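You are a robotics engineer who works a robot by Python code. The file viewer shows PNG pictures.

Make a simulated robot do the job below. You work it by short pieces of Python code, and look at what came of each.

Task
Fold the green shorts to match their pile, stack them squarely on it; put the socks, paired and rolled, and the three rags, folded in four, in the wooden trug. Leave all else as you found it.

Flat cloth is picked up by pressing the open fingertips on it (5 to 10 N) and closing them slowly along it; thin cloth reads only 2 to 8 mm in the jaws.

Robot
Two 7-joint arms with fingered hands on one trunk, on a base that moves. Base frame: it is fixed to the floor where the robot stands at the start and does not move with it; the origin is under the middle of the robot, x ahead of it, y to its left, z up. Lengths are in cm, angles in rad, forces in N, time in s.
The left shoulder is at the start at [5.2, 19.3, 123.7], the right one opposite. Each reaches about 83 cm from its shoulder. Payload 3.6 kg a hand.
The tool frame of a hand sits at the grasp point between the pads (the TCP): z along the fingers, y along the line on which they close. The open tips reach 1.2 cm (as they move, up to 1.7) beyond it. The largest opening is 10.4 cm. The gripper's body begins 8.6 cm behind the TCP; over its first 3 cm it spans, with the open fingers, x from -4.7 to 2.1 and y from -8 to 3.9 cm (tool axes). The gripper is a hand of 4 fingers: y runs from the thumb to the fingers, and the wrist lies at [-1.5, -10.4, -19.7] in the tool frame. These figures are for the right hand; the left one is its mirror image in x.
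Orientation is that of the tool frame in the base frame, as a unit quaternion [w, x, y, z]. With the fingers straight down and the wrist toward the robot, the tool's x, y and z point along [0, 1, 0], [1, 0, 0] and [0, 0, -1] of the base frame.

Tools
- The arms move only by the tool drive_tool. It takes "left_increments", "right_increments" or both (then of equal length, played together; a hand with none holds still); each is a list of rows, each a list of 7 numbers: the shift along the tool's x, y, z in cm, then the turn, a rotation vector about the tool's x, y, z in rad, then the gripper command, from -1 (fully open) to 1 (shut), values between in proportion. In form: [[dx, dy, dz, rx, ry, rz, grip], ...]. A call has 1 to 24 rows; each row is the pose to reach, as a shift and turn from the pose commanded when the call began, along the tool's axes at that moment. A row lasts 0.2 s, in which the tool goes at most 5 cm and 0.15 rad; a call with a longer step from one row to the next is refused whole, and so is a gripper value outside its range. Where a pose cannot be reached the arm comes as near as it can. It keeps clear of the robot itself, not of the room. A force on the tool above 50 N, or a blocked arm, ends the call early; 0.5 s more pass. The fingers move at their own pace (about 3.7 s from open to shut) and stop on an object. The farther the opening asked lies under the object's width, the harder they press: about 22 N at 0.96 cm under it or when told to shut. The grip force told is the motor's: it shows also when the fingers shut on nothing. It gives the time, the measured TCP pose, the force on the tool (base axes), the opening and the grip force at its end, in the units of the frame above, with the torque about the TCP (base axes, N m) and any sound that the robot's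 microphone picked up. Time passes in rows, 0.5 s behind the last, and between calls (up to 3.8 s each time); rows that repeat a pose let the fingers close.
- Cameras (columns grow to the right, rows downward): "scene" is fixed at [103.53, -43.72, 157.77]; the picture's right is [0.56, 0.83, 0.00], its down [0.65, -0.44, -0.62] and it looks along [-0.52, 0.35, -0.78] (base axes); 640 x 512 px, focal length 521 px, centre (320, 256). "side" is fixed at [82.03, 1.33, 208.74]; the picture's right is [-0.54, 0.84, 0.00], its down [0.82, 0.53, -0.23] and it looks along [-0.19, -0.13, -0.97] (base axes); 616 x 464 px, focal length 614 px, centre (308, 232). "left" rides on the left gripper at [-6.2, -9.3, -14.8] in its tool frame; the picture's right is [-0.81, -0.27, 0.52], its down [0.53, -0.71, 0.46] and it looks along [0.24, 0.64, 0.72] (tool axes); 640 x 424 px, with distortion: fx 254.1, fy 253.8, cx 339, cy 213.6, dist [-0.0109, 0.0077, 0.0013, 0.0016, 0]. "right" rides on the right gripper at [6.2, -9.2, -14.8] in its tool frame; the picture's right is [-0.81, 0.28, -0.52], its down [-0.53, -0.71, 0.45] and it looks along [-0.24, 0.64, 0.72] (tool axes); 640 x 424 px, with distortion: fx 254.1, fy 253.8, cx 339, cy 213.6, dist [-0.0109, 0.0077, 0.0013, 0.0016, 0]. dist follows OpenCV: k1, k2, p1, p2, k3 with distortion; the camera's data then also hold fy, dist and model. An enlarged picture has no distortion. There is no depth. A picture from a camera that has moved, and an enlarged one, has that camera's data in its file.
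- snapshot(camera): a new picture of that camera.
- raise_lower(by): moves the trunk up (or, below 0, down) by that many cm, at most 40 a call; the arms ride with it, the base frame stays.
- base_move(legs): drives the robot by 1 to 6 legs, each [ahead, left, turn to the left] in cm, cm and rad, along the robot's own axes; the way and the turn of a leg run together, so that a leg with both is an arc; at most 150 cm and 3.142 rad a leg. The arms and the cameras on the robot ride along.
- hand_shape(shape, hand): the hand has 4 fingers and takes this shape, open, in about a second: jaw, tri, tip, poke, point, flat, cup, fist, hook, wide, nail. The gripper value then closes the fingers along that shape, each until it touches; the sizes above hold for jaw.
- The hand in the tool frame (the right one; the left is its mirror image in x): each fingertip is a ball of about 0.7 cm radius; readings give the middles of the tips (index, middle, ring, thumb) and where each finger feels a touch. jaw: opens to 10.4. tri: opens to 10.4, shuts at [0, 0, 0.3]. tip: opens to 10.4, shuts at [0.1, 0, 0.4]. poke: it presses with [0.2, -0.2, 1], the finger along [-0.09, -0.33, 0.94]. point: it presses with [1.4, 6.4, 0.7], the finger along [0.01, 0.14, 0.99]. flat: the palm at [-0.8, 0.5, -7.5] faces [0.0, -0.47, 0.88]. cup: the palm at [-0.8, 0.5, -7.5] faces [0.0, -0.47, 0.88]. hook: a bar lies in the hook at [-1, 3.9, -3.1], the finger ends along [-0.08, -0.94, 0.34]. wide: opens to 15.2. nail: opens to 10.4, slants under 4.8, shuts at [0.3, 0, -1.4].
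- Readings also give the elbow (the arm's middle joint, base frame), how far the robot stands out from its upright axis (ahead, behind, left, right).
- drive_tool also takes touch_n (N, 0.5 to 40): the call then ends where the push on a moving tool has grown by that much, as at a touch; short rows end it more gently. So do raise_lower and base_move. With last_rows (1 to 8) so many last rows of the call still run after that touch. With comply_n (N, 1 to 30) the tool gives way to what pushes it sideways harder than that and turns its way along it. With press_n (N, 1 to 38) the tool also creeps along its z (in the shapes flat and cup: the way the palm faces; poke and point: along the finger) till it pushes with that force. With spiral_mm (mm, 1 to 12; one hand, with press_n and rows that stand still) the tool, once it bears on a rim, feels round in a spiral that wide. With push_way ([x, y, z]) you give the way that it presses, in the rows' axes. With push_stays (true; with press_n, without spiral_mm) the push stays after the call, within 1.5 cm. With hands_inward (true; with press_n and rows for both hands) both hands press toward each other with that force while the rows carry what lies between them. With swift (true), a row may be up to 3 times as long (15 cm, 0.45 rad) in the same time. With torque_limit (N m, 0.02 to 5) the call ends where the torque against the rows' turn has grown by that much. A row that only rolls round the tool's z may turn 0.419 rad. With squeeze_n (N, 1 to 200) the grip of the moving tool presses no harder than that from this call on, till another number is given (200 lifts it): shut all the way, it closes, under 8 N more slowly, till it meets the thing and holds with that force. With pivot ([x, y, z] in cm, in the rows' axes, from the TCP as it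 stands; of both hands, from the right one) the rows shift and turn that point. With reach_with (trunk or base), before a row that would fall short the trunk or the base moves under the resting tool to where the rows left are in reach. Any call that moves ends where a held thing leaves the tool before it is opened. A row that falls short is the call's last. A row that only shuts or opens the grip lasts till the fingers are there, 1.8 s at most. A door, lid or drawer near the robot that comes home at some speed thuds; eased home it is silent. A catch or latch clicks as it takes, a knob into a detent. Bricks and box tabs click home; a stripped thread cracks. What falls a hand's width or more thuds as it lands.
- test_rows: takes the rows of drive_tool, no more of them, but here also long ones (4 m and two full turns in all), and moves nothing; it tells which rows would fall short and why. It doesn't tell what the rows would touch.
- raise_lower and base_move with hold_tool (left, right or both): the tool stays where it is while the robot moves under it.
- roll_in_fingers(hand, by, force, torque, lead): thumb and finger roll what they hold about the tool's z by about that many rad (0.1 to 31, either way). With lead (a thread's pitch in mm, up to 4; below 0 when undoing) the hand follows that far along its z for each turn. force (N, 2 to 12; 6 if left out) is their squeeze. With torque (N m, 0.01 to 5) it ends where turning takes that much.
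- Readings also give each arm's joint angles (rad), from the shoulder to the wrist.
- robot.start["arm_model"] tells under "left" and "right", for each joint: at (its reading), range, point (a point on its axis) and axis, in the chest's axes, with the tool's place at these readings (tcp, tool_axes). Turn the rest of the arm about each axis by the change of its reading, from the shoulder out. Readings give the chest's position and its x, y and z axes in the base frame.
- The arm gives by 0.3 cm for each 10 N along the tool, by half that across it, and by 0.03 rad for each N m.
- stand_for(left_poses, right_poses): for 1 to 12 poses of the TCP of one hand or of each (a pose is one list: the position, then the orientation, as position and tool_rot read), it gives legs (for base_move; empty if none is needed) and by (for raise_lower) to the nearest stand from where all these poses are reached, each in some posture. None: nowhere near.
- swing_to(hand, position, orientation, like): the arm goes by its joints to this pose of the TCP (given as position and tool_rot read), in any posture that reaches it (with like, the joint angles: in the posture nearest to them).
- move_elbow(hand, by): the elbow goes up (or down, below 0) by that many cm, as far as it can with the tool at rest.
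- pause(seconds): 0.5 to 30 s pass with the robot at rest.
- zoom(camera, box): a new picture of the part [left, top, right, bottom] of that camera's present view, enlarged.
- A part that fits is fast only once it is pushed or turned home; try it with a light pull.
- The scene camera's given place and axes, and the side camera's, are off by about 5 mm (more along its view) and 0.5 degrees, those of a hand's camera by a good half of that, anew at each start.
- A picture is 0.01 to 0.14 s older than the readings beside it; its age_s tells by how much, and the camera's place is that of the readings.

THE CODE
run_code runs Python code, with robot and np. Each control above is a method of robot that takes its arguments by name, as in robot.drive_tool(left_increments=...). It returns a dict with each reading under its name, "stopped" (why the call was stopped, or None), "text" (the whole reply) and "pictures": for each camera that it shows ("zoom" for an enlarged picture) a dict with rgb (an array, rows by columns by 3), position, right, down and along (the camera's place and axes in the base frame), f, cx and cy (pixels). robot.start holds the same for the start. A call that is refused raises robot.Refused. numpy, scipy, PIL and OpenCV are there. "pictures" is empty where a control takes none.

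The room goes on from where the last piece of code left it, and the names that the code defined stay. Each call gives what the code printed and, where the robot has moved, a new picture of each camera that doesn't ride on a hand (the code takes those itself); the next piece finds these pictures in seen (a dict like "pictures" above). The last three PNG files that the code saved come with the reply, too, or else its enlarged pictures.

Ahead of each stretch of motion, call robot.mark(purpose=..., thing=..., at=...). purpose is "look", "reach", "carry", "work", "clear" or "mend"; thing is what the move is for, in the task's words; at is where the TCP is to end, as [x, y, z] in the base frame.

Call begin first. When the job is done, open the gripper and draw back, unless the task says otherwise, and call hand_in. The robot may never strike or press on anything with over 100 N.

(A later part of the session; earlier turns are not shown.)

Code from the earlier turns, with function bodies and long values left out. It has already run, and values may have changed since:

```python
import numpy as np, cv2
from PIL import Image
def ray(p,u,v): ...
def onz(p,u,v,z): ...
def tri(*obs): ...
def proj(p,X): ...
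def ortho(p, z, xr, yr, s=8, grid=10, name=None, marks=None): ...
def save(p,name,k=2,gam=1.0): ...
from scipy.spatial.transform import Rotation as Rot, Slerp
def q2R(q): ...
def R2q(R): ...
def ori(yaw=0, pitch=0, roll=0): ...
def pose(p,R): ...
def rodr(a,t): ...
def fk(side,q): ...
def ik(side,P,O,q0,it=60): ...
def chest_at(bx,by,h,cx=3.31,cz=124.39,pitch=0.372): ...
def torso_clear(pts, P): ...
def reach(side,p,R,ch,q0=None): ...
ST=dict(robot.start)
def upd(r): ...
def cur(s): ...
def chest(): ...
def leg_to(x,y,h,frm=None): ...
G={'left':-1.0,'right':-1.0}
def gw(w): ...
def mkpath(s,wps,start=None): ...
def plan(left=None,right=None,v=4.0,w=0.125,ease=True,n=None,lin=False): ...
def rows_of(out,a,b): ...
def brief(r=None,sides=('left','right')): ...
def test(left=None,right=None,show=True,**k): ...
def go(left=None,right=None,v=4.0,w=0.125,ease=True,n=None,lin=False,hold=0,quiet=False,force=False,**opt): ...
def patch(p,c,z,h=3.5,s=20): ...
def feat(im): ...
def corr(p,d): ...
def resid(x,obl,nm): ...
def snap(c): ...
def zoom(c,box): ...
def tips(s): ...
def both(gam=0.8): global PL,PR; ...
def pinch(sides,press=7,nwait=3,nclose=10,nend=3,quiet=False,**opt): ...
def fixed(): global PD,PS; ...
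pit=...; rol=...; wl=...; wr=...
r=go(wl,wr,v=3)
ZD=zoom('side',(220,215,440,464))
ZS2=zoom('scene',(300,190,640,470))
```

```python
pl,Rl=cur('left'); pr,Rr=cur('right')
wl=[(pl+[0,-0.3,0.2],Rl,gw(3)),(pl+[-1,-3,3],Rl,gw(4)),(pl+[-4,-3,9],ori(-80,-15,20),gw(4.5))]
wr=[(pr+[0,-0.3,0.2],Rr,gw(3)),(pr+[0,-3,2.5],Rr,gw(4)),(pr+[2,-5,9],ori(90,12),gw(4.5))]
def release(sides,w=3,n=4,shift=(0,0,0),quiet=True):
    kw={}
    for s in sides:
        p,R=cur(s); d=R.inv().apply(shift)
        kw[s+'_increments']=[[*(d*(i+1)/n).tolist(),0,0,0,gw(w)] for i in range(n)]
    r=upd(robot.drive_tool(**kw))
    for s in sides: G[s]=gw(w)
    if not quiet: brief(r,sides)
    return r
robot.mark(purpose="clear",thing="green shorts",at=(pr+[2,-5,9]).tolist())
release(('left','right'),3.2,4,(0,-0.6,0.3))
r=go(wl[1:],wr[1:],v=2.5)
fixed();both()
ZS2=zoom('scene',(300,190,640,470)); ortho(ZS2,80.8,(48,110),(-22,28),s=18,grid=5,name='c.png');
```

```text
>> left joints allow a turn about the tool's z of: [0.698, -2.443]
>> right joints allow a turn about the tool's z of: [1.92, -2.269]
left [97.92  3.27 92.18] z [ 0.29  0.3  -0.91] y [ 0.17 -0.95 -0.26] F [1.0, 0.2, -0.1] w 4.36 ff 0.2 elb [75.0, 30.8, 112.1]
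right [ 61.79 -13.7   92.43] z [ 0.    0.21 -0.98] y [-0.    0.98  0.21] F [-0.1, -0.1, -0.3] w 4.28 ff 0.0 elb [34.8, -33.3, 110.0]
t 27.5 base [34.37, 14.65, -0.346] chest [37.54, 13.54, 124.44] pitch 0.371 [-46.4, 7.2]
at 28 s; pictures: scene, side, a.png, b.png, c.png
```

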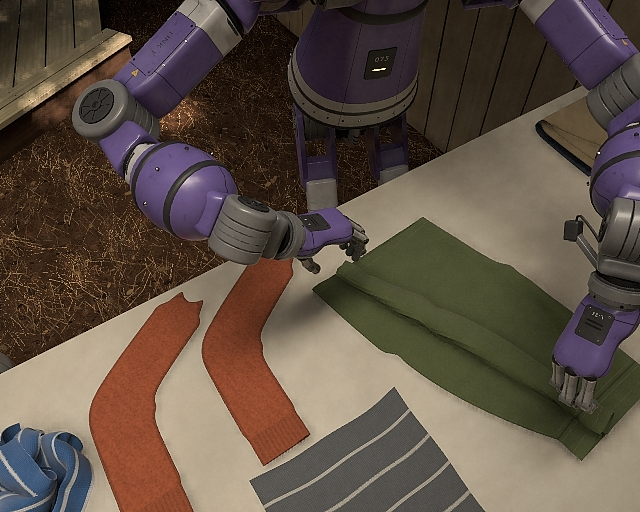

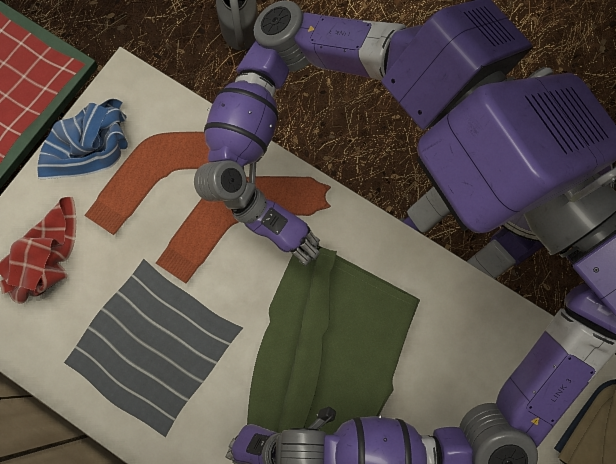

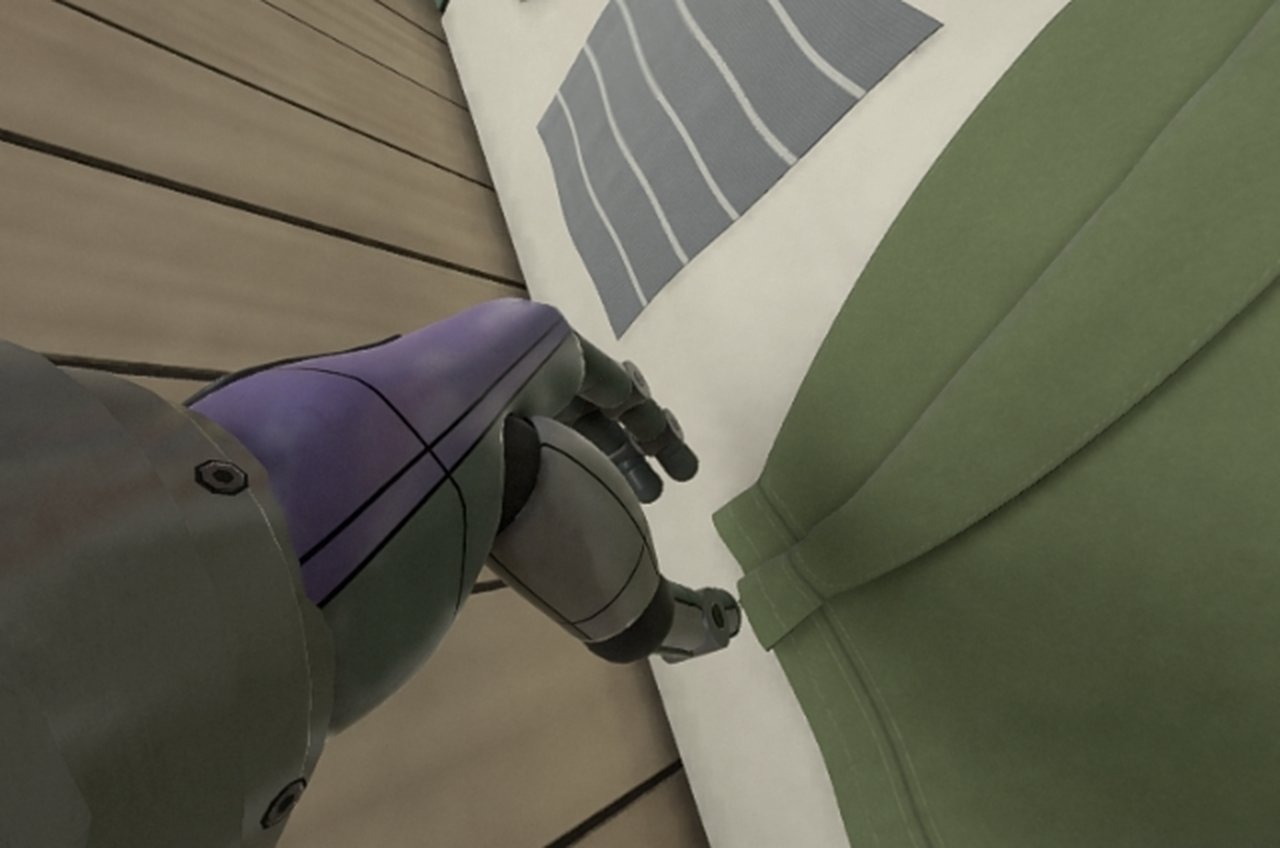

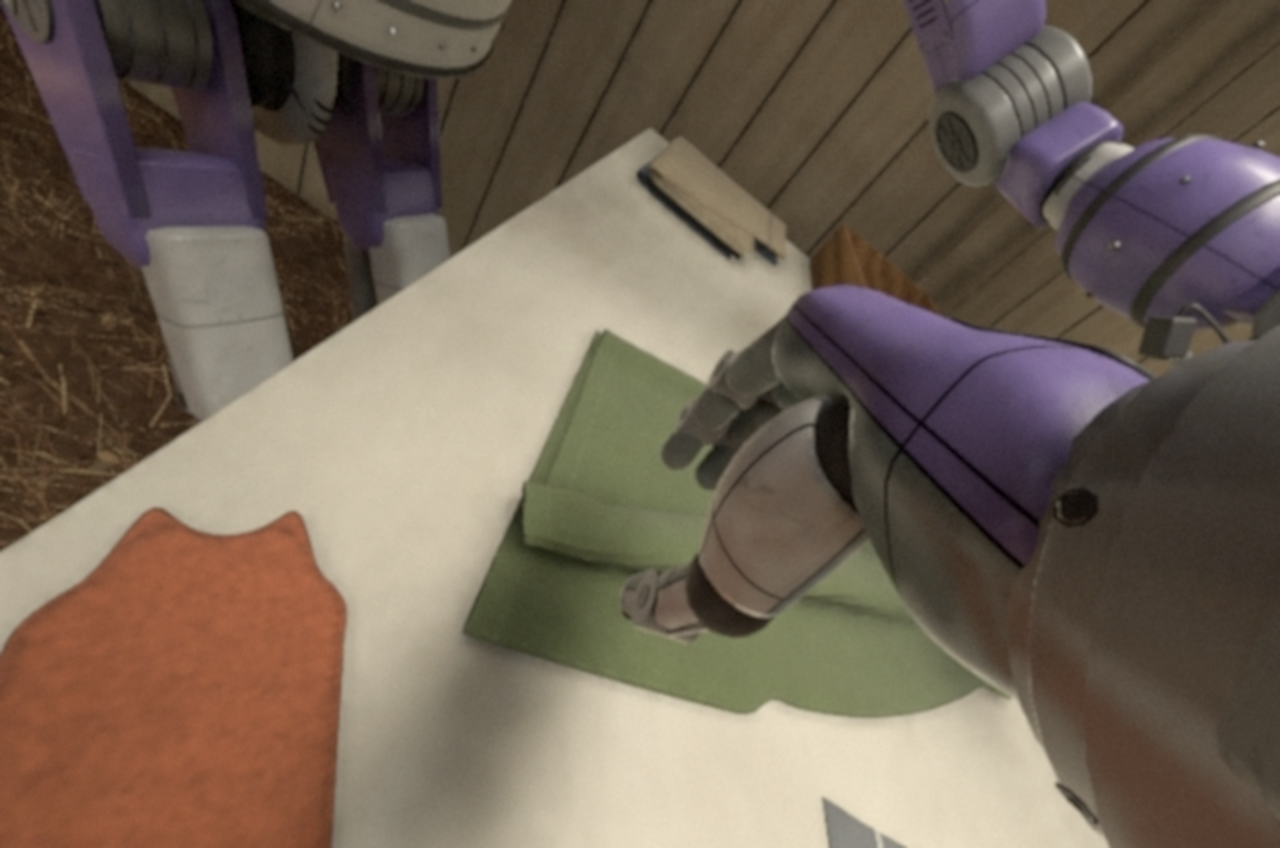

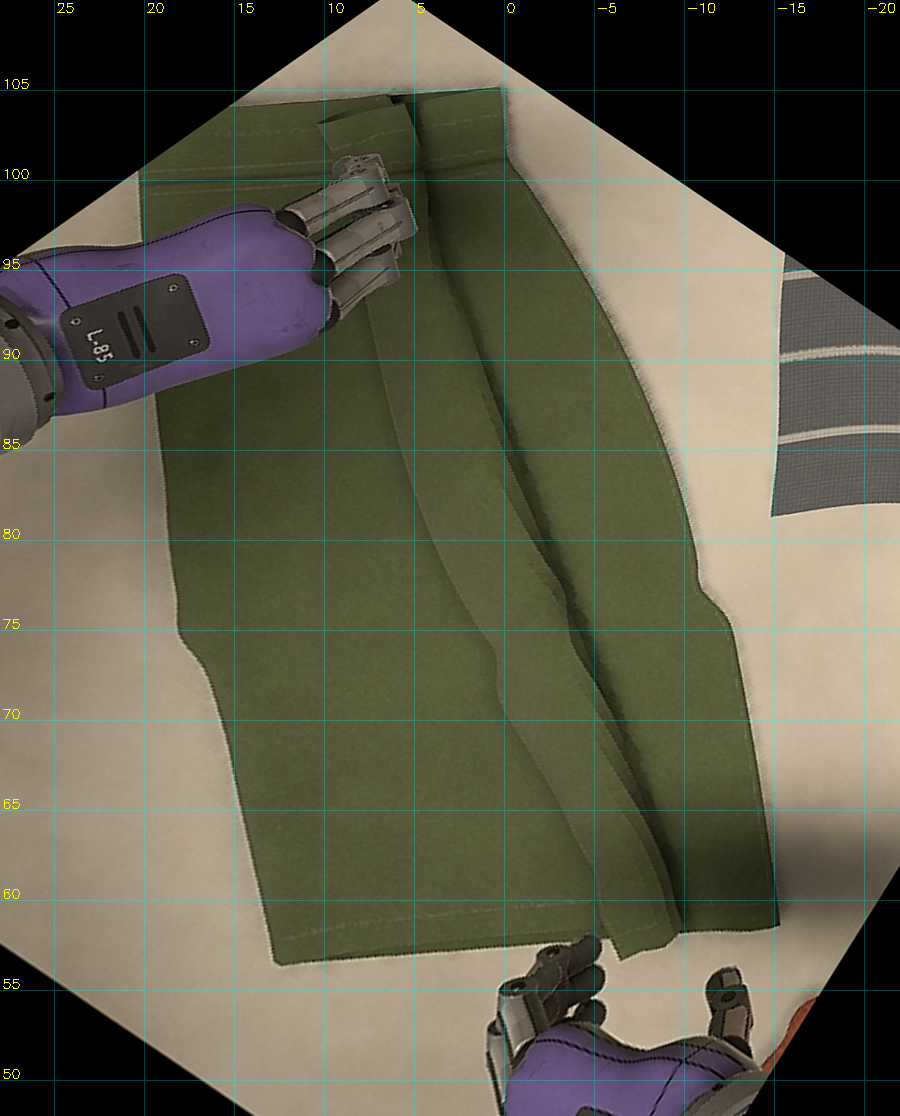

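```python
def tipmodel(s,w):
    h=w/2+0.75
    zt=np.interp(w,[0,4.5,10.4],[0.3,0.23,0.18]); zi=np.interp(w,[0,9.7,10.4],[0.4,0.41,0.3])
    T=np.array([[0.63,h,zi],[-1.12,h,0.4],[-2.7,h+0.05,0.04],[0,-h,zt]])
    if s=='left': T[:,0]*=-1
    return T
def level(s,yaw,roll,w):
    T=tipmodel(s,w); best=None
    for p in np.arange(-12,12,0.1):
        z=ori(yaw,p,roll).apply(T)[:,2]; e=abs(z[:3].min()-z[3])
        if best is None or e<best[0]: best=(e,p,z.min())
    return ori(yaw,best[1],roll), 0.7-best[2]     # orientation, TCP height over the surface touched
for rl in (0,-12):
    R,h=level('left',10,rl,10.4); print(rl,R.apply([0,0,1]).round(2),h)
Rl0,hl=level('left',8,-12,10.4); Rl1,_=level('left',10,-12,10.4)
Rr0,hr=level('right',27,0,10.4); Rr1,_=level('right',16,0,10.4)
zb=81.05
wl=[((92,9,88),ori(-25,0,0),-0.6),((90,10.5,zb+hl+1.2),Rl0,-1),((90.4,8.5,zb+hl),Rl0,-1),((93,-8,zb+hl),Rl1,-1)]
wr=[((65,-3,88),ori(50,3,0),-0.6),((65,3.5,zb+hr+1.2),Rr0,-1),((65.6,1.5,zb+hr),Rr0,-1),((68,-14.5,zb+hr),Rr1,-1)]
test(wl,wr)
```

```text
0 [ 0.02  0.   -1.  ] 0.9941916104600447
-12 [ 0.07 -0.2  -0.98] 1.1043442564248152
N 21 | every row is in reach
at 28 s; pictures: scene, side
```

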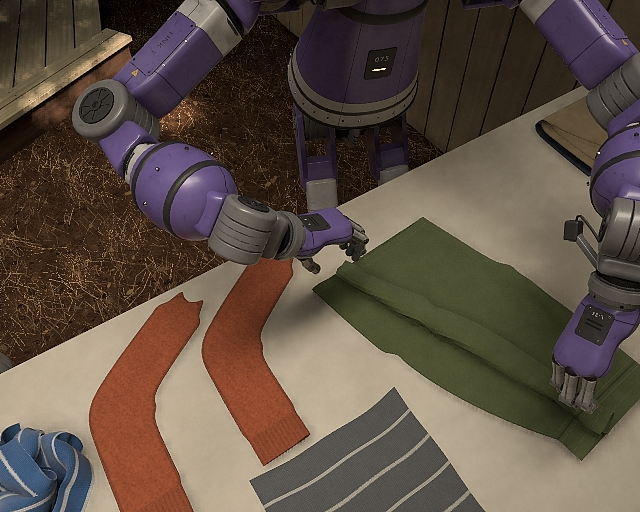

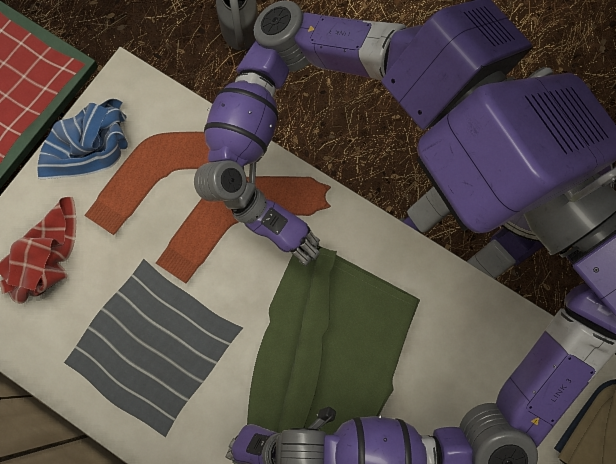

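```python
robot.mark(purpose="work",thing="green shorts",at=[91.3,3,82.15])
r=go(wl[:3],wr[:3],v=3,quiet=True)
r=go([((91.3,3,zb+hl),Rl0)],[((66.4,-3.8,zb+hr),ori(23,1,0))],v=1.3)
print(tips('left'),tips('right'))
fixed();both()
ZS2=zoom('scene',(300,190,640,470)); save(ZS2,'c.png',2,0.7)
```

```text
>> left joints allow a turn about the tool's z of: [1.222, -1.571]
>> right joints allow a turn about the tool's z of: [1.92, -2.967]
left [91.28  3.06 82.18] z [ 0.07 -0.2  -0.98] y [0.99 0.14 0.04] F [-0.2, 0.9, 0.5] w 10.39 ff 0.0 elb [65.6, 32.4, 99.4]
right [66.37 -3.69 82.01] z [ 0.02  0.01 -1.  ] y [0.92 0.39 0.02] F [0.1, 0.1, 0.1] w 10.3 ff 0.1 elb [33.5, -26.2, 100.5]
t 33.4 base [34.37, 14.66, -0.346] chest [37.55, 13.55, 124.43] pitch 0.371 [-46.4, 7.2]
[[97.12  3.27 82.21]
 [97.01  4.86 81.79]
 [96.87  6.47 81.74]
 [85.45  2.16 81.78]] [[71.42 -0.93 81.83]
 [72.4  -2.34 81.68]
 [72.93 -4.03 82.1 ]
 [61.02 -5.99 81.72]]
at 34 s; pictures: scene, side, a.png, b.png, c.png
```

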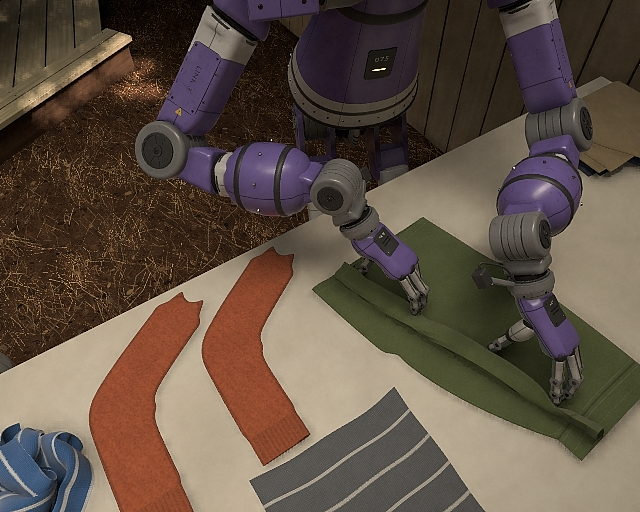

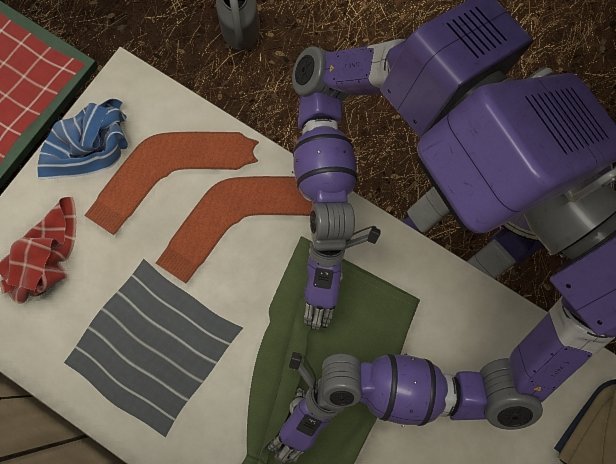

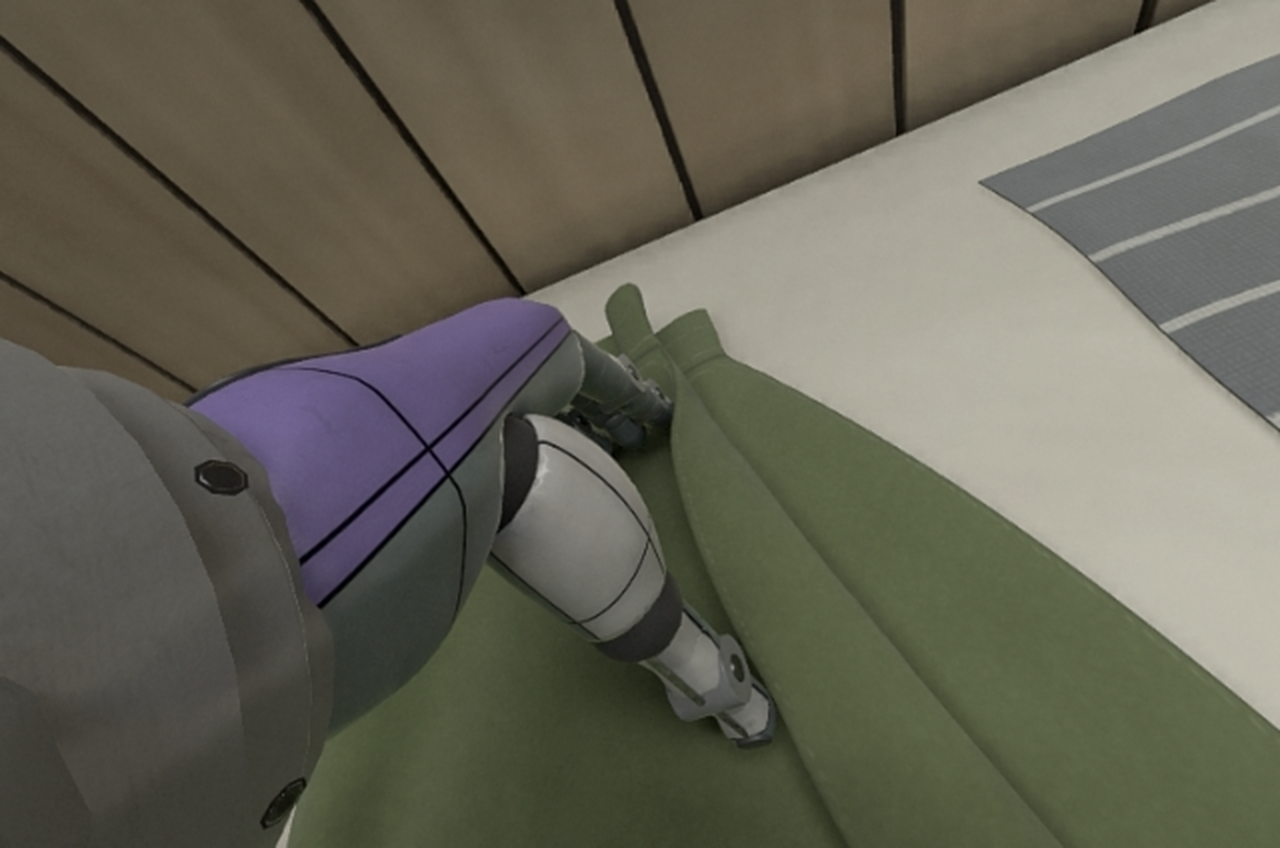

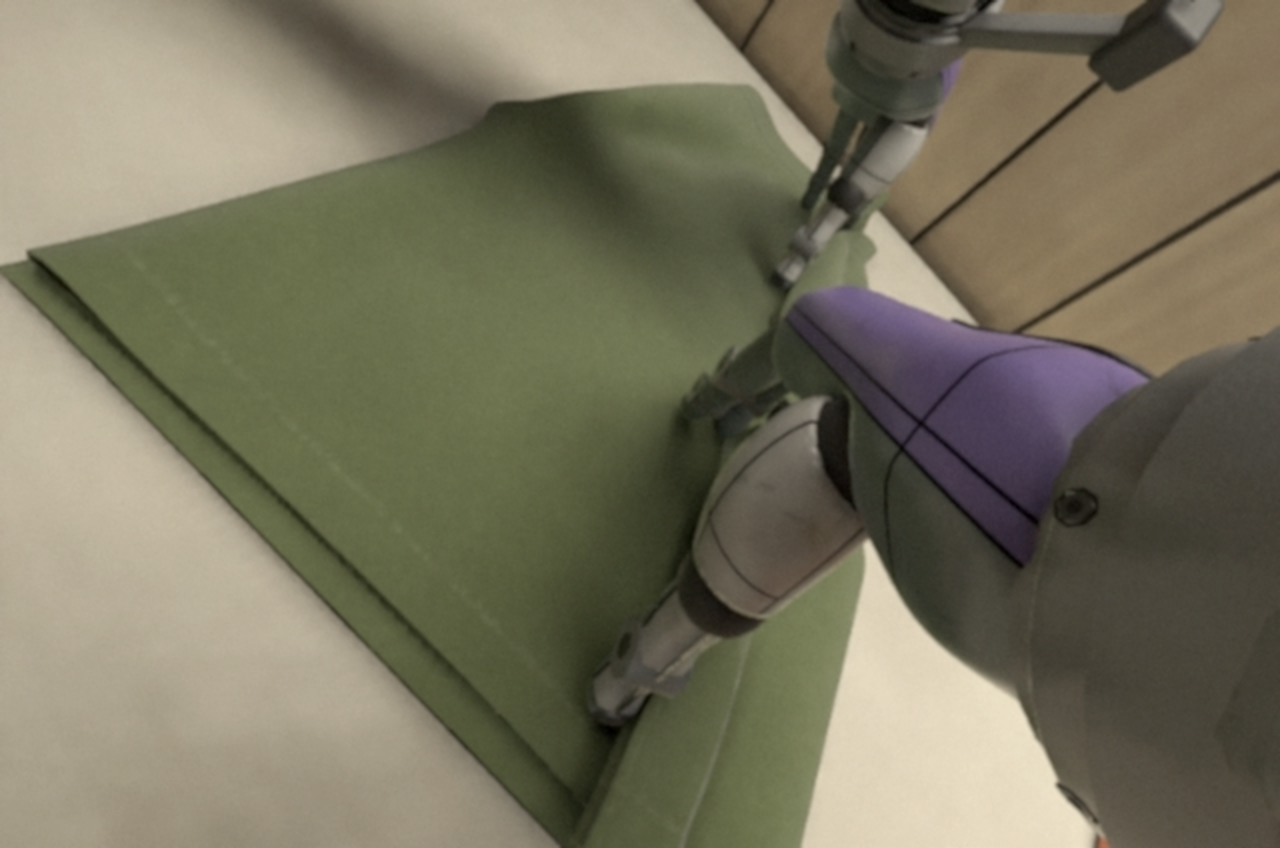

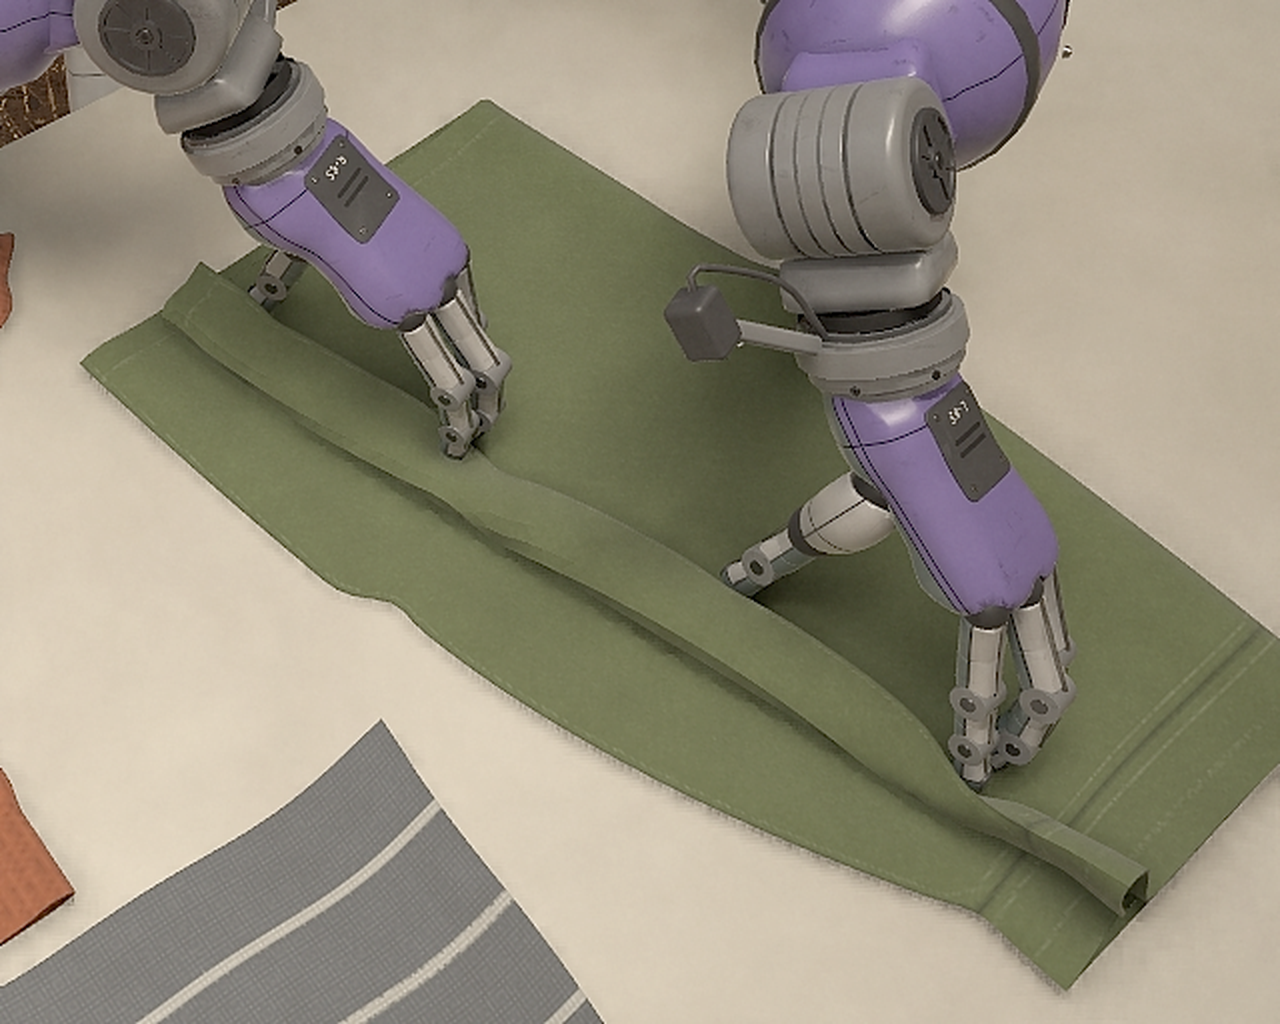

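```python
robot.mark(purpose="work",thing="green shorts",at=[93,-8,82.2])
r=go([((92.8,-6.5,zb+hl+0.1),Rl1),((92,-9,zb+hl+4),Rl1)],[((68,-13.5,zb+hr+0.1),Rr1),((68.5,-16.5,zb+hr+4),Rr1)],v=1.6)
fixed();both()
ZS2=zoom('scene',(300,190,640,470)); save(ZS2,'c.png',2,0.7)
```

```text
>> left joints allow a turn about the tool's z of: [2.094, -0.698]
>> right joints allow a turn about the tool's z of: [1.745, -2.618]
left [91.93 -8.98 86.05] z [ 0.07 -0.19 -0.98] y [0.98 0.17 0.04] F [-0.3, 0.0, 0.1] w 10.39 ff 0.0 elb [67.2, 20.5, 103.2]
right [ 68.45 -16.53  86.11] z [ 0.02  0.01 -1.  ] y [0.96 0.27 0.02] F [0.2, 0.0, 0.0] w 10.3 ff 0.1 elb [31.7, -31.8, 107.1]
t 36.5 base [34.37, 14.66, -0.346] chest [37.57, 13.53, 124.36] pitch 0.373 [-46.4, 7.2]
at 36 s; pictures: scene, side, a.png, b.png, c.png
```

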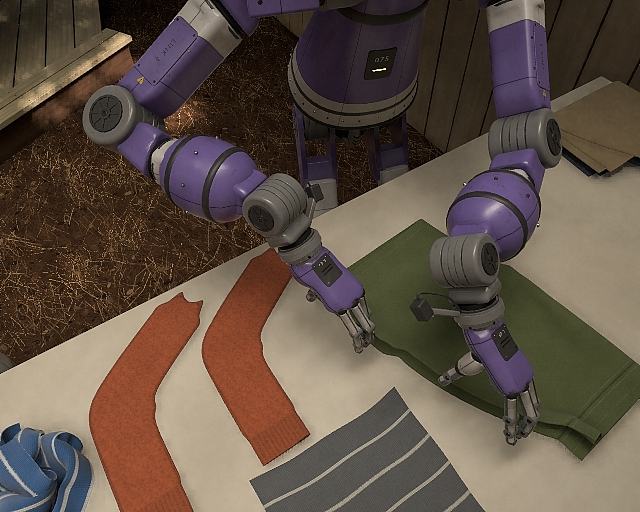

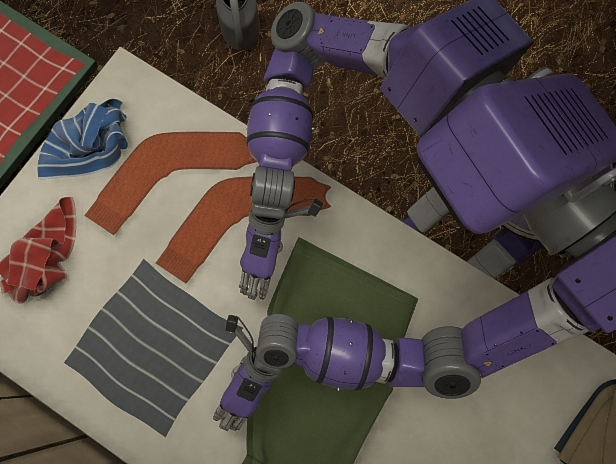

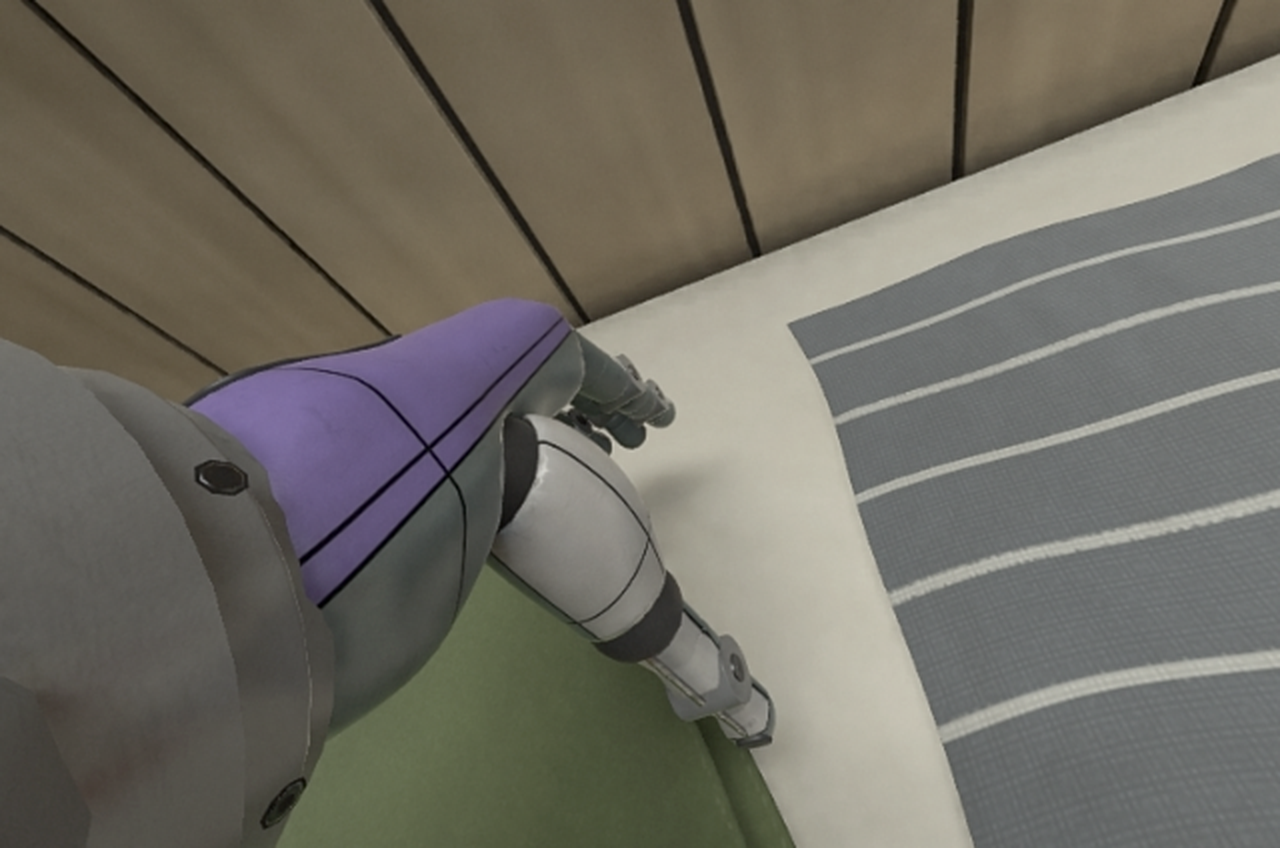

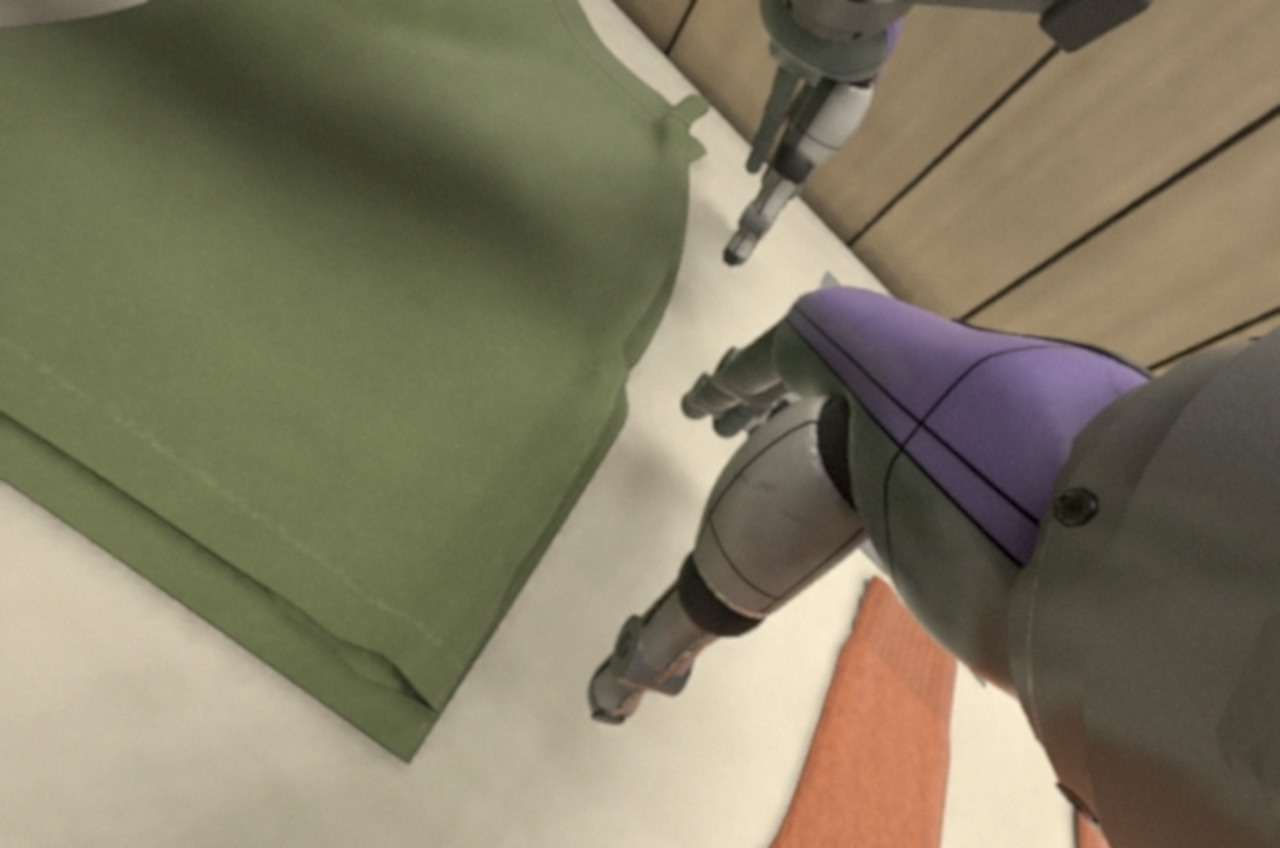

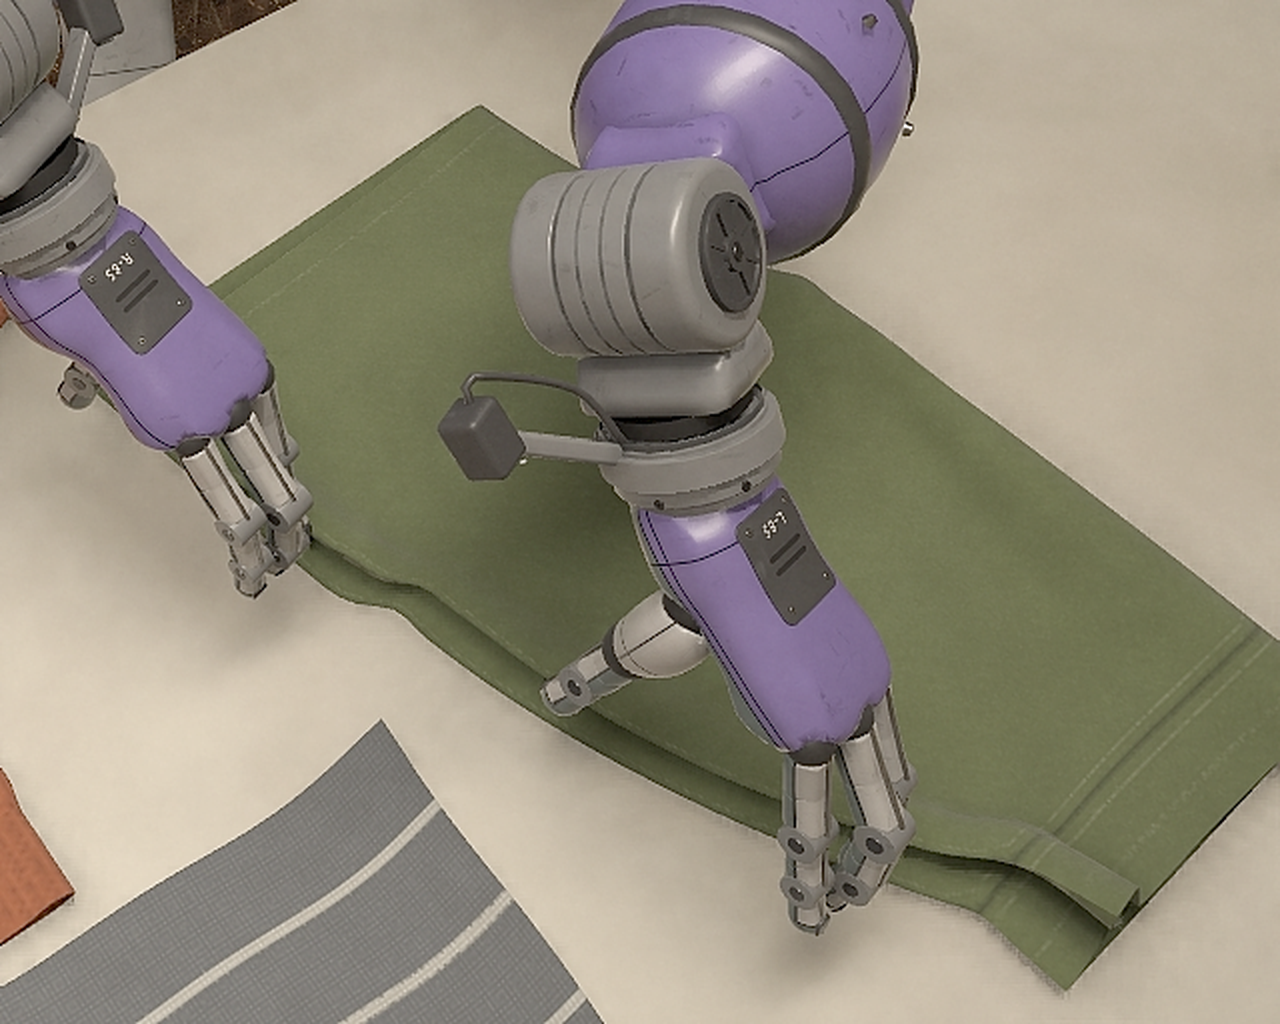

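```python
def viabase(wps,b):
    # world waypoints meant for base pose b -> the same relative poses at the present base
    bx,by,bh=ST['robot x, y, heading']; Rz=Rot.from_euler('z',bh-b[2])
    return [(Rz.apply(np.array(w[0],float)-[b[0],b[1],0])+[bx,by,0],Rz*w[1])+tuple(w[2:]) for w in wps]
B1=(26,4,0.0); B2=(10,53,0.0)
pl_=[((84,10,88),ori(4)),((76.6,14.5,81.5),ori(4)),((76.6,14.5,95),ori(2,4)),((77,14.5,109),ori(0,10))]
pr_=[((74,-10,88),ori(4)),((78.3,-6.3,81.5),ori(4)),((77.8,-6.3,95),ori(2,4)),((77,-6.3,109),ori(0,10))]
test(viabase(pl_,B1),viabase(pr_,B1))
for B2 in ((10,53,0),(14,53,0),(18,53,0),(14,50,0.25)):
    ll=[((79,77.9,108.5),ori(0,15)),((65,77.9,96),ori(0,30)),((53,77.9,85.5),ori(0,45)),((46,77.9,90),ori(0,45))]
    lr=[((79,57.1,108.5),ori(0,15)),((65,57.1,96),ori(0,30)),((53,57.1,85.5),ori(0,45)),((46,57.1,90),ori(0,45))]
    print(B2); test(viabase(pl_[-1:],B1)+viabase(ll,B2),viabase(pr_[-1:],B1)+viabase(lr,B2))
```

```text
N 17 | every row is in reach
(10, 53, 0)
N 30 | every row is in reach
(14, 53, 0)
N 29 | every row is in reach
(18, 53, 0)
N 28 | every row is in reach
(14, 50, 0.25)
N 32 | every row is in reach
at 36 s; pictures: scene, side
```

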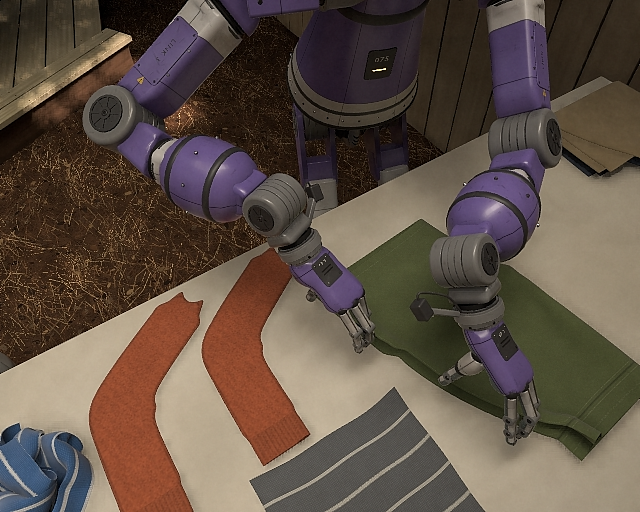

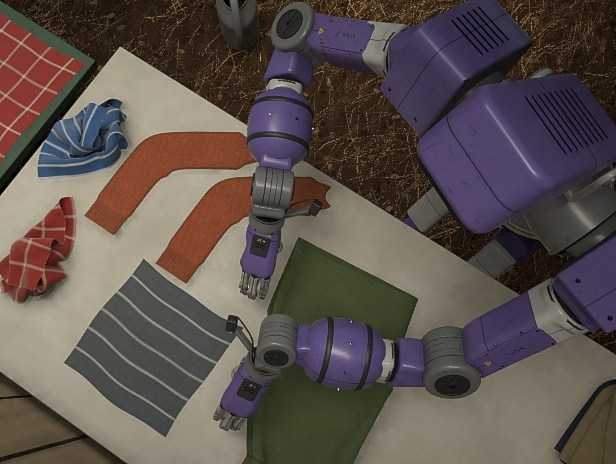

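```python
robot.mark(purpose="reach",thing="green shorts",at=[76.6,14.5,85])
r=upd(robot.base_move(legs=[leg_to(26,4,0.0)])); brief(r)
RP,hp=level('left',4,0,7)
r=go([((76.6,14.3,85),RP,gw(7))],[((78.2,-5.8,85),RP,gw(7))])
fixed();both()
a=ortho(PL,80.8,(62,110),(-16,24),s=16,grid=5,marks=np.vstack([tips('left'),tips('right')])); b=ortho(PR,80.8,(62,110),(-16,24),s=16,grid=5,marks=np.vstack([tips('left'),tips('right')]))
Image.fromarray((255*(np.hstack([a,b])/255.)**0.7).astype('u1')).save('a.png')
ZS2=zoom('scene',(300,190,640,470)); ortho(ZS2,80.8,(48,110),(-22,28),s=16,grid=5,name='c.png',marks=np.vstack([tips('left'),tips('right')]))
ZD=zoom('side',(220,215,440,464)); ortho(ZD,80.8,(48,110),(-22,28),s=16,grid=5,name='b.png',marks=np.vstack([tips('left'),tips('right')]));
```

```text
left [88.06  1.77 86.09] z [ 0.14 -0.16 -0.98] y [0.87 0.5  0.04] F [-0.2, 0.4, 0.2] w 10.39 ff 0.0 elb [54.7, 20.8, 103.2]
right [ 68.7  -13.42  86.13] z [ 0.02  0.01 -1.  ] y [0.81 0.59 0.02] F [0.1, 0.1, -0.3] w 10.3 ff 0.1 elb [39.5, -40.5, 107.1]
t 38.5 base [26.14, 4.03, 0.008] chest [29.27, 4.02, 124.36] pitch 0.373 [-46.4, 7.2]
>> left joints allow a turn about the tool's z of: [3.665, -1.047]
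>> right joints allow a turn about the tool's z of: [1.396, -2.618]
left [76.67 14.25 85.  ] z [ 0.02 -0.   -1.  ] y [1.   0.07 0.02] F [-0.2, 0.1, 0.3] w 7.02 ff 0.1 elb [47.7, 37.4, 101.1]
right [78.23 -5.89 84.93] z [ 0.02 -0.   -1.  ] y [1.   0.07 0.02] F [0.0, -0.1, 0.0] w 7.13 ff 0.1 elb [46.8, -27.6, 99.3]
t 40.9 base [26.13, 4.0, 0.008] chest [29.3, 4.01, 124.31] pitch 0.374 [-46.4, 7.2]
at 41 s; pictures: scene, side, a.png, c.png, b.png
```

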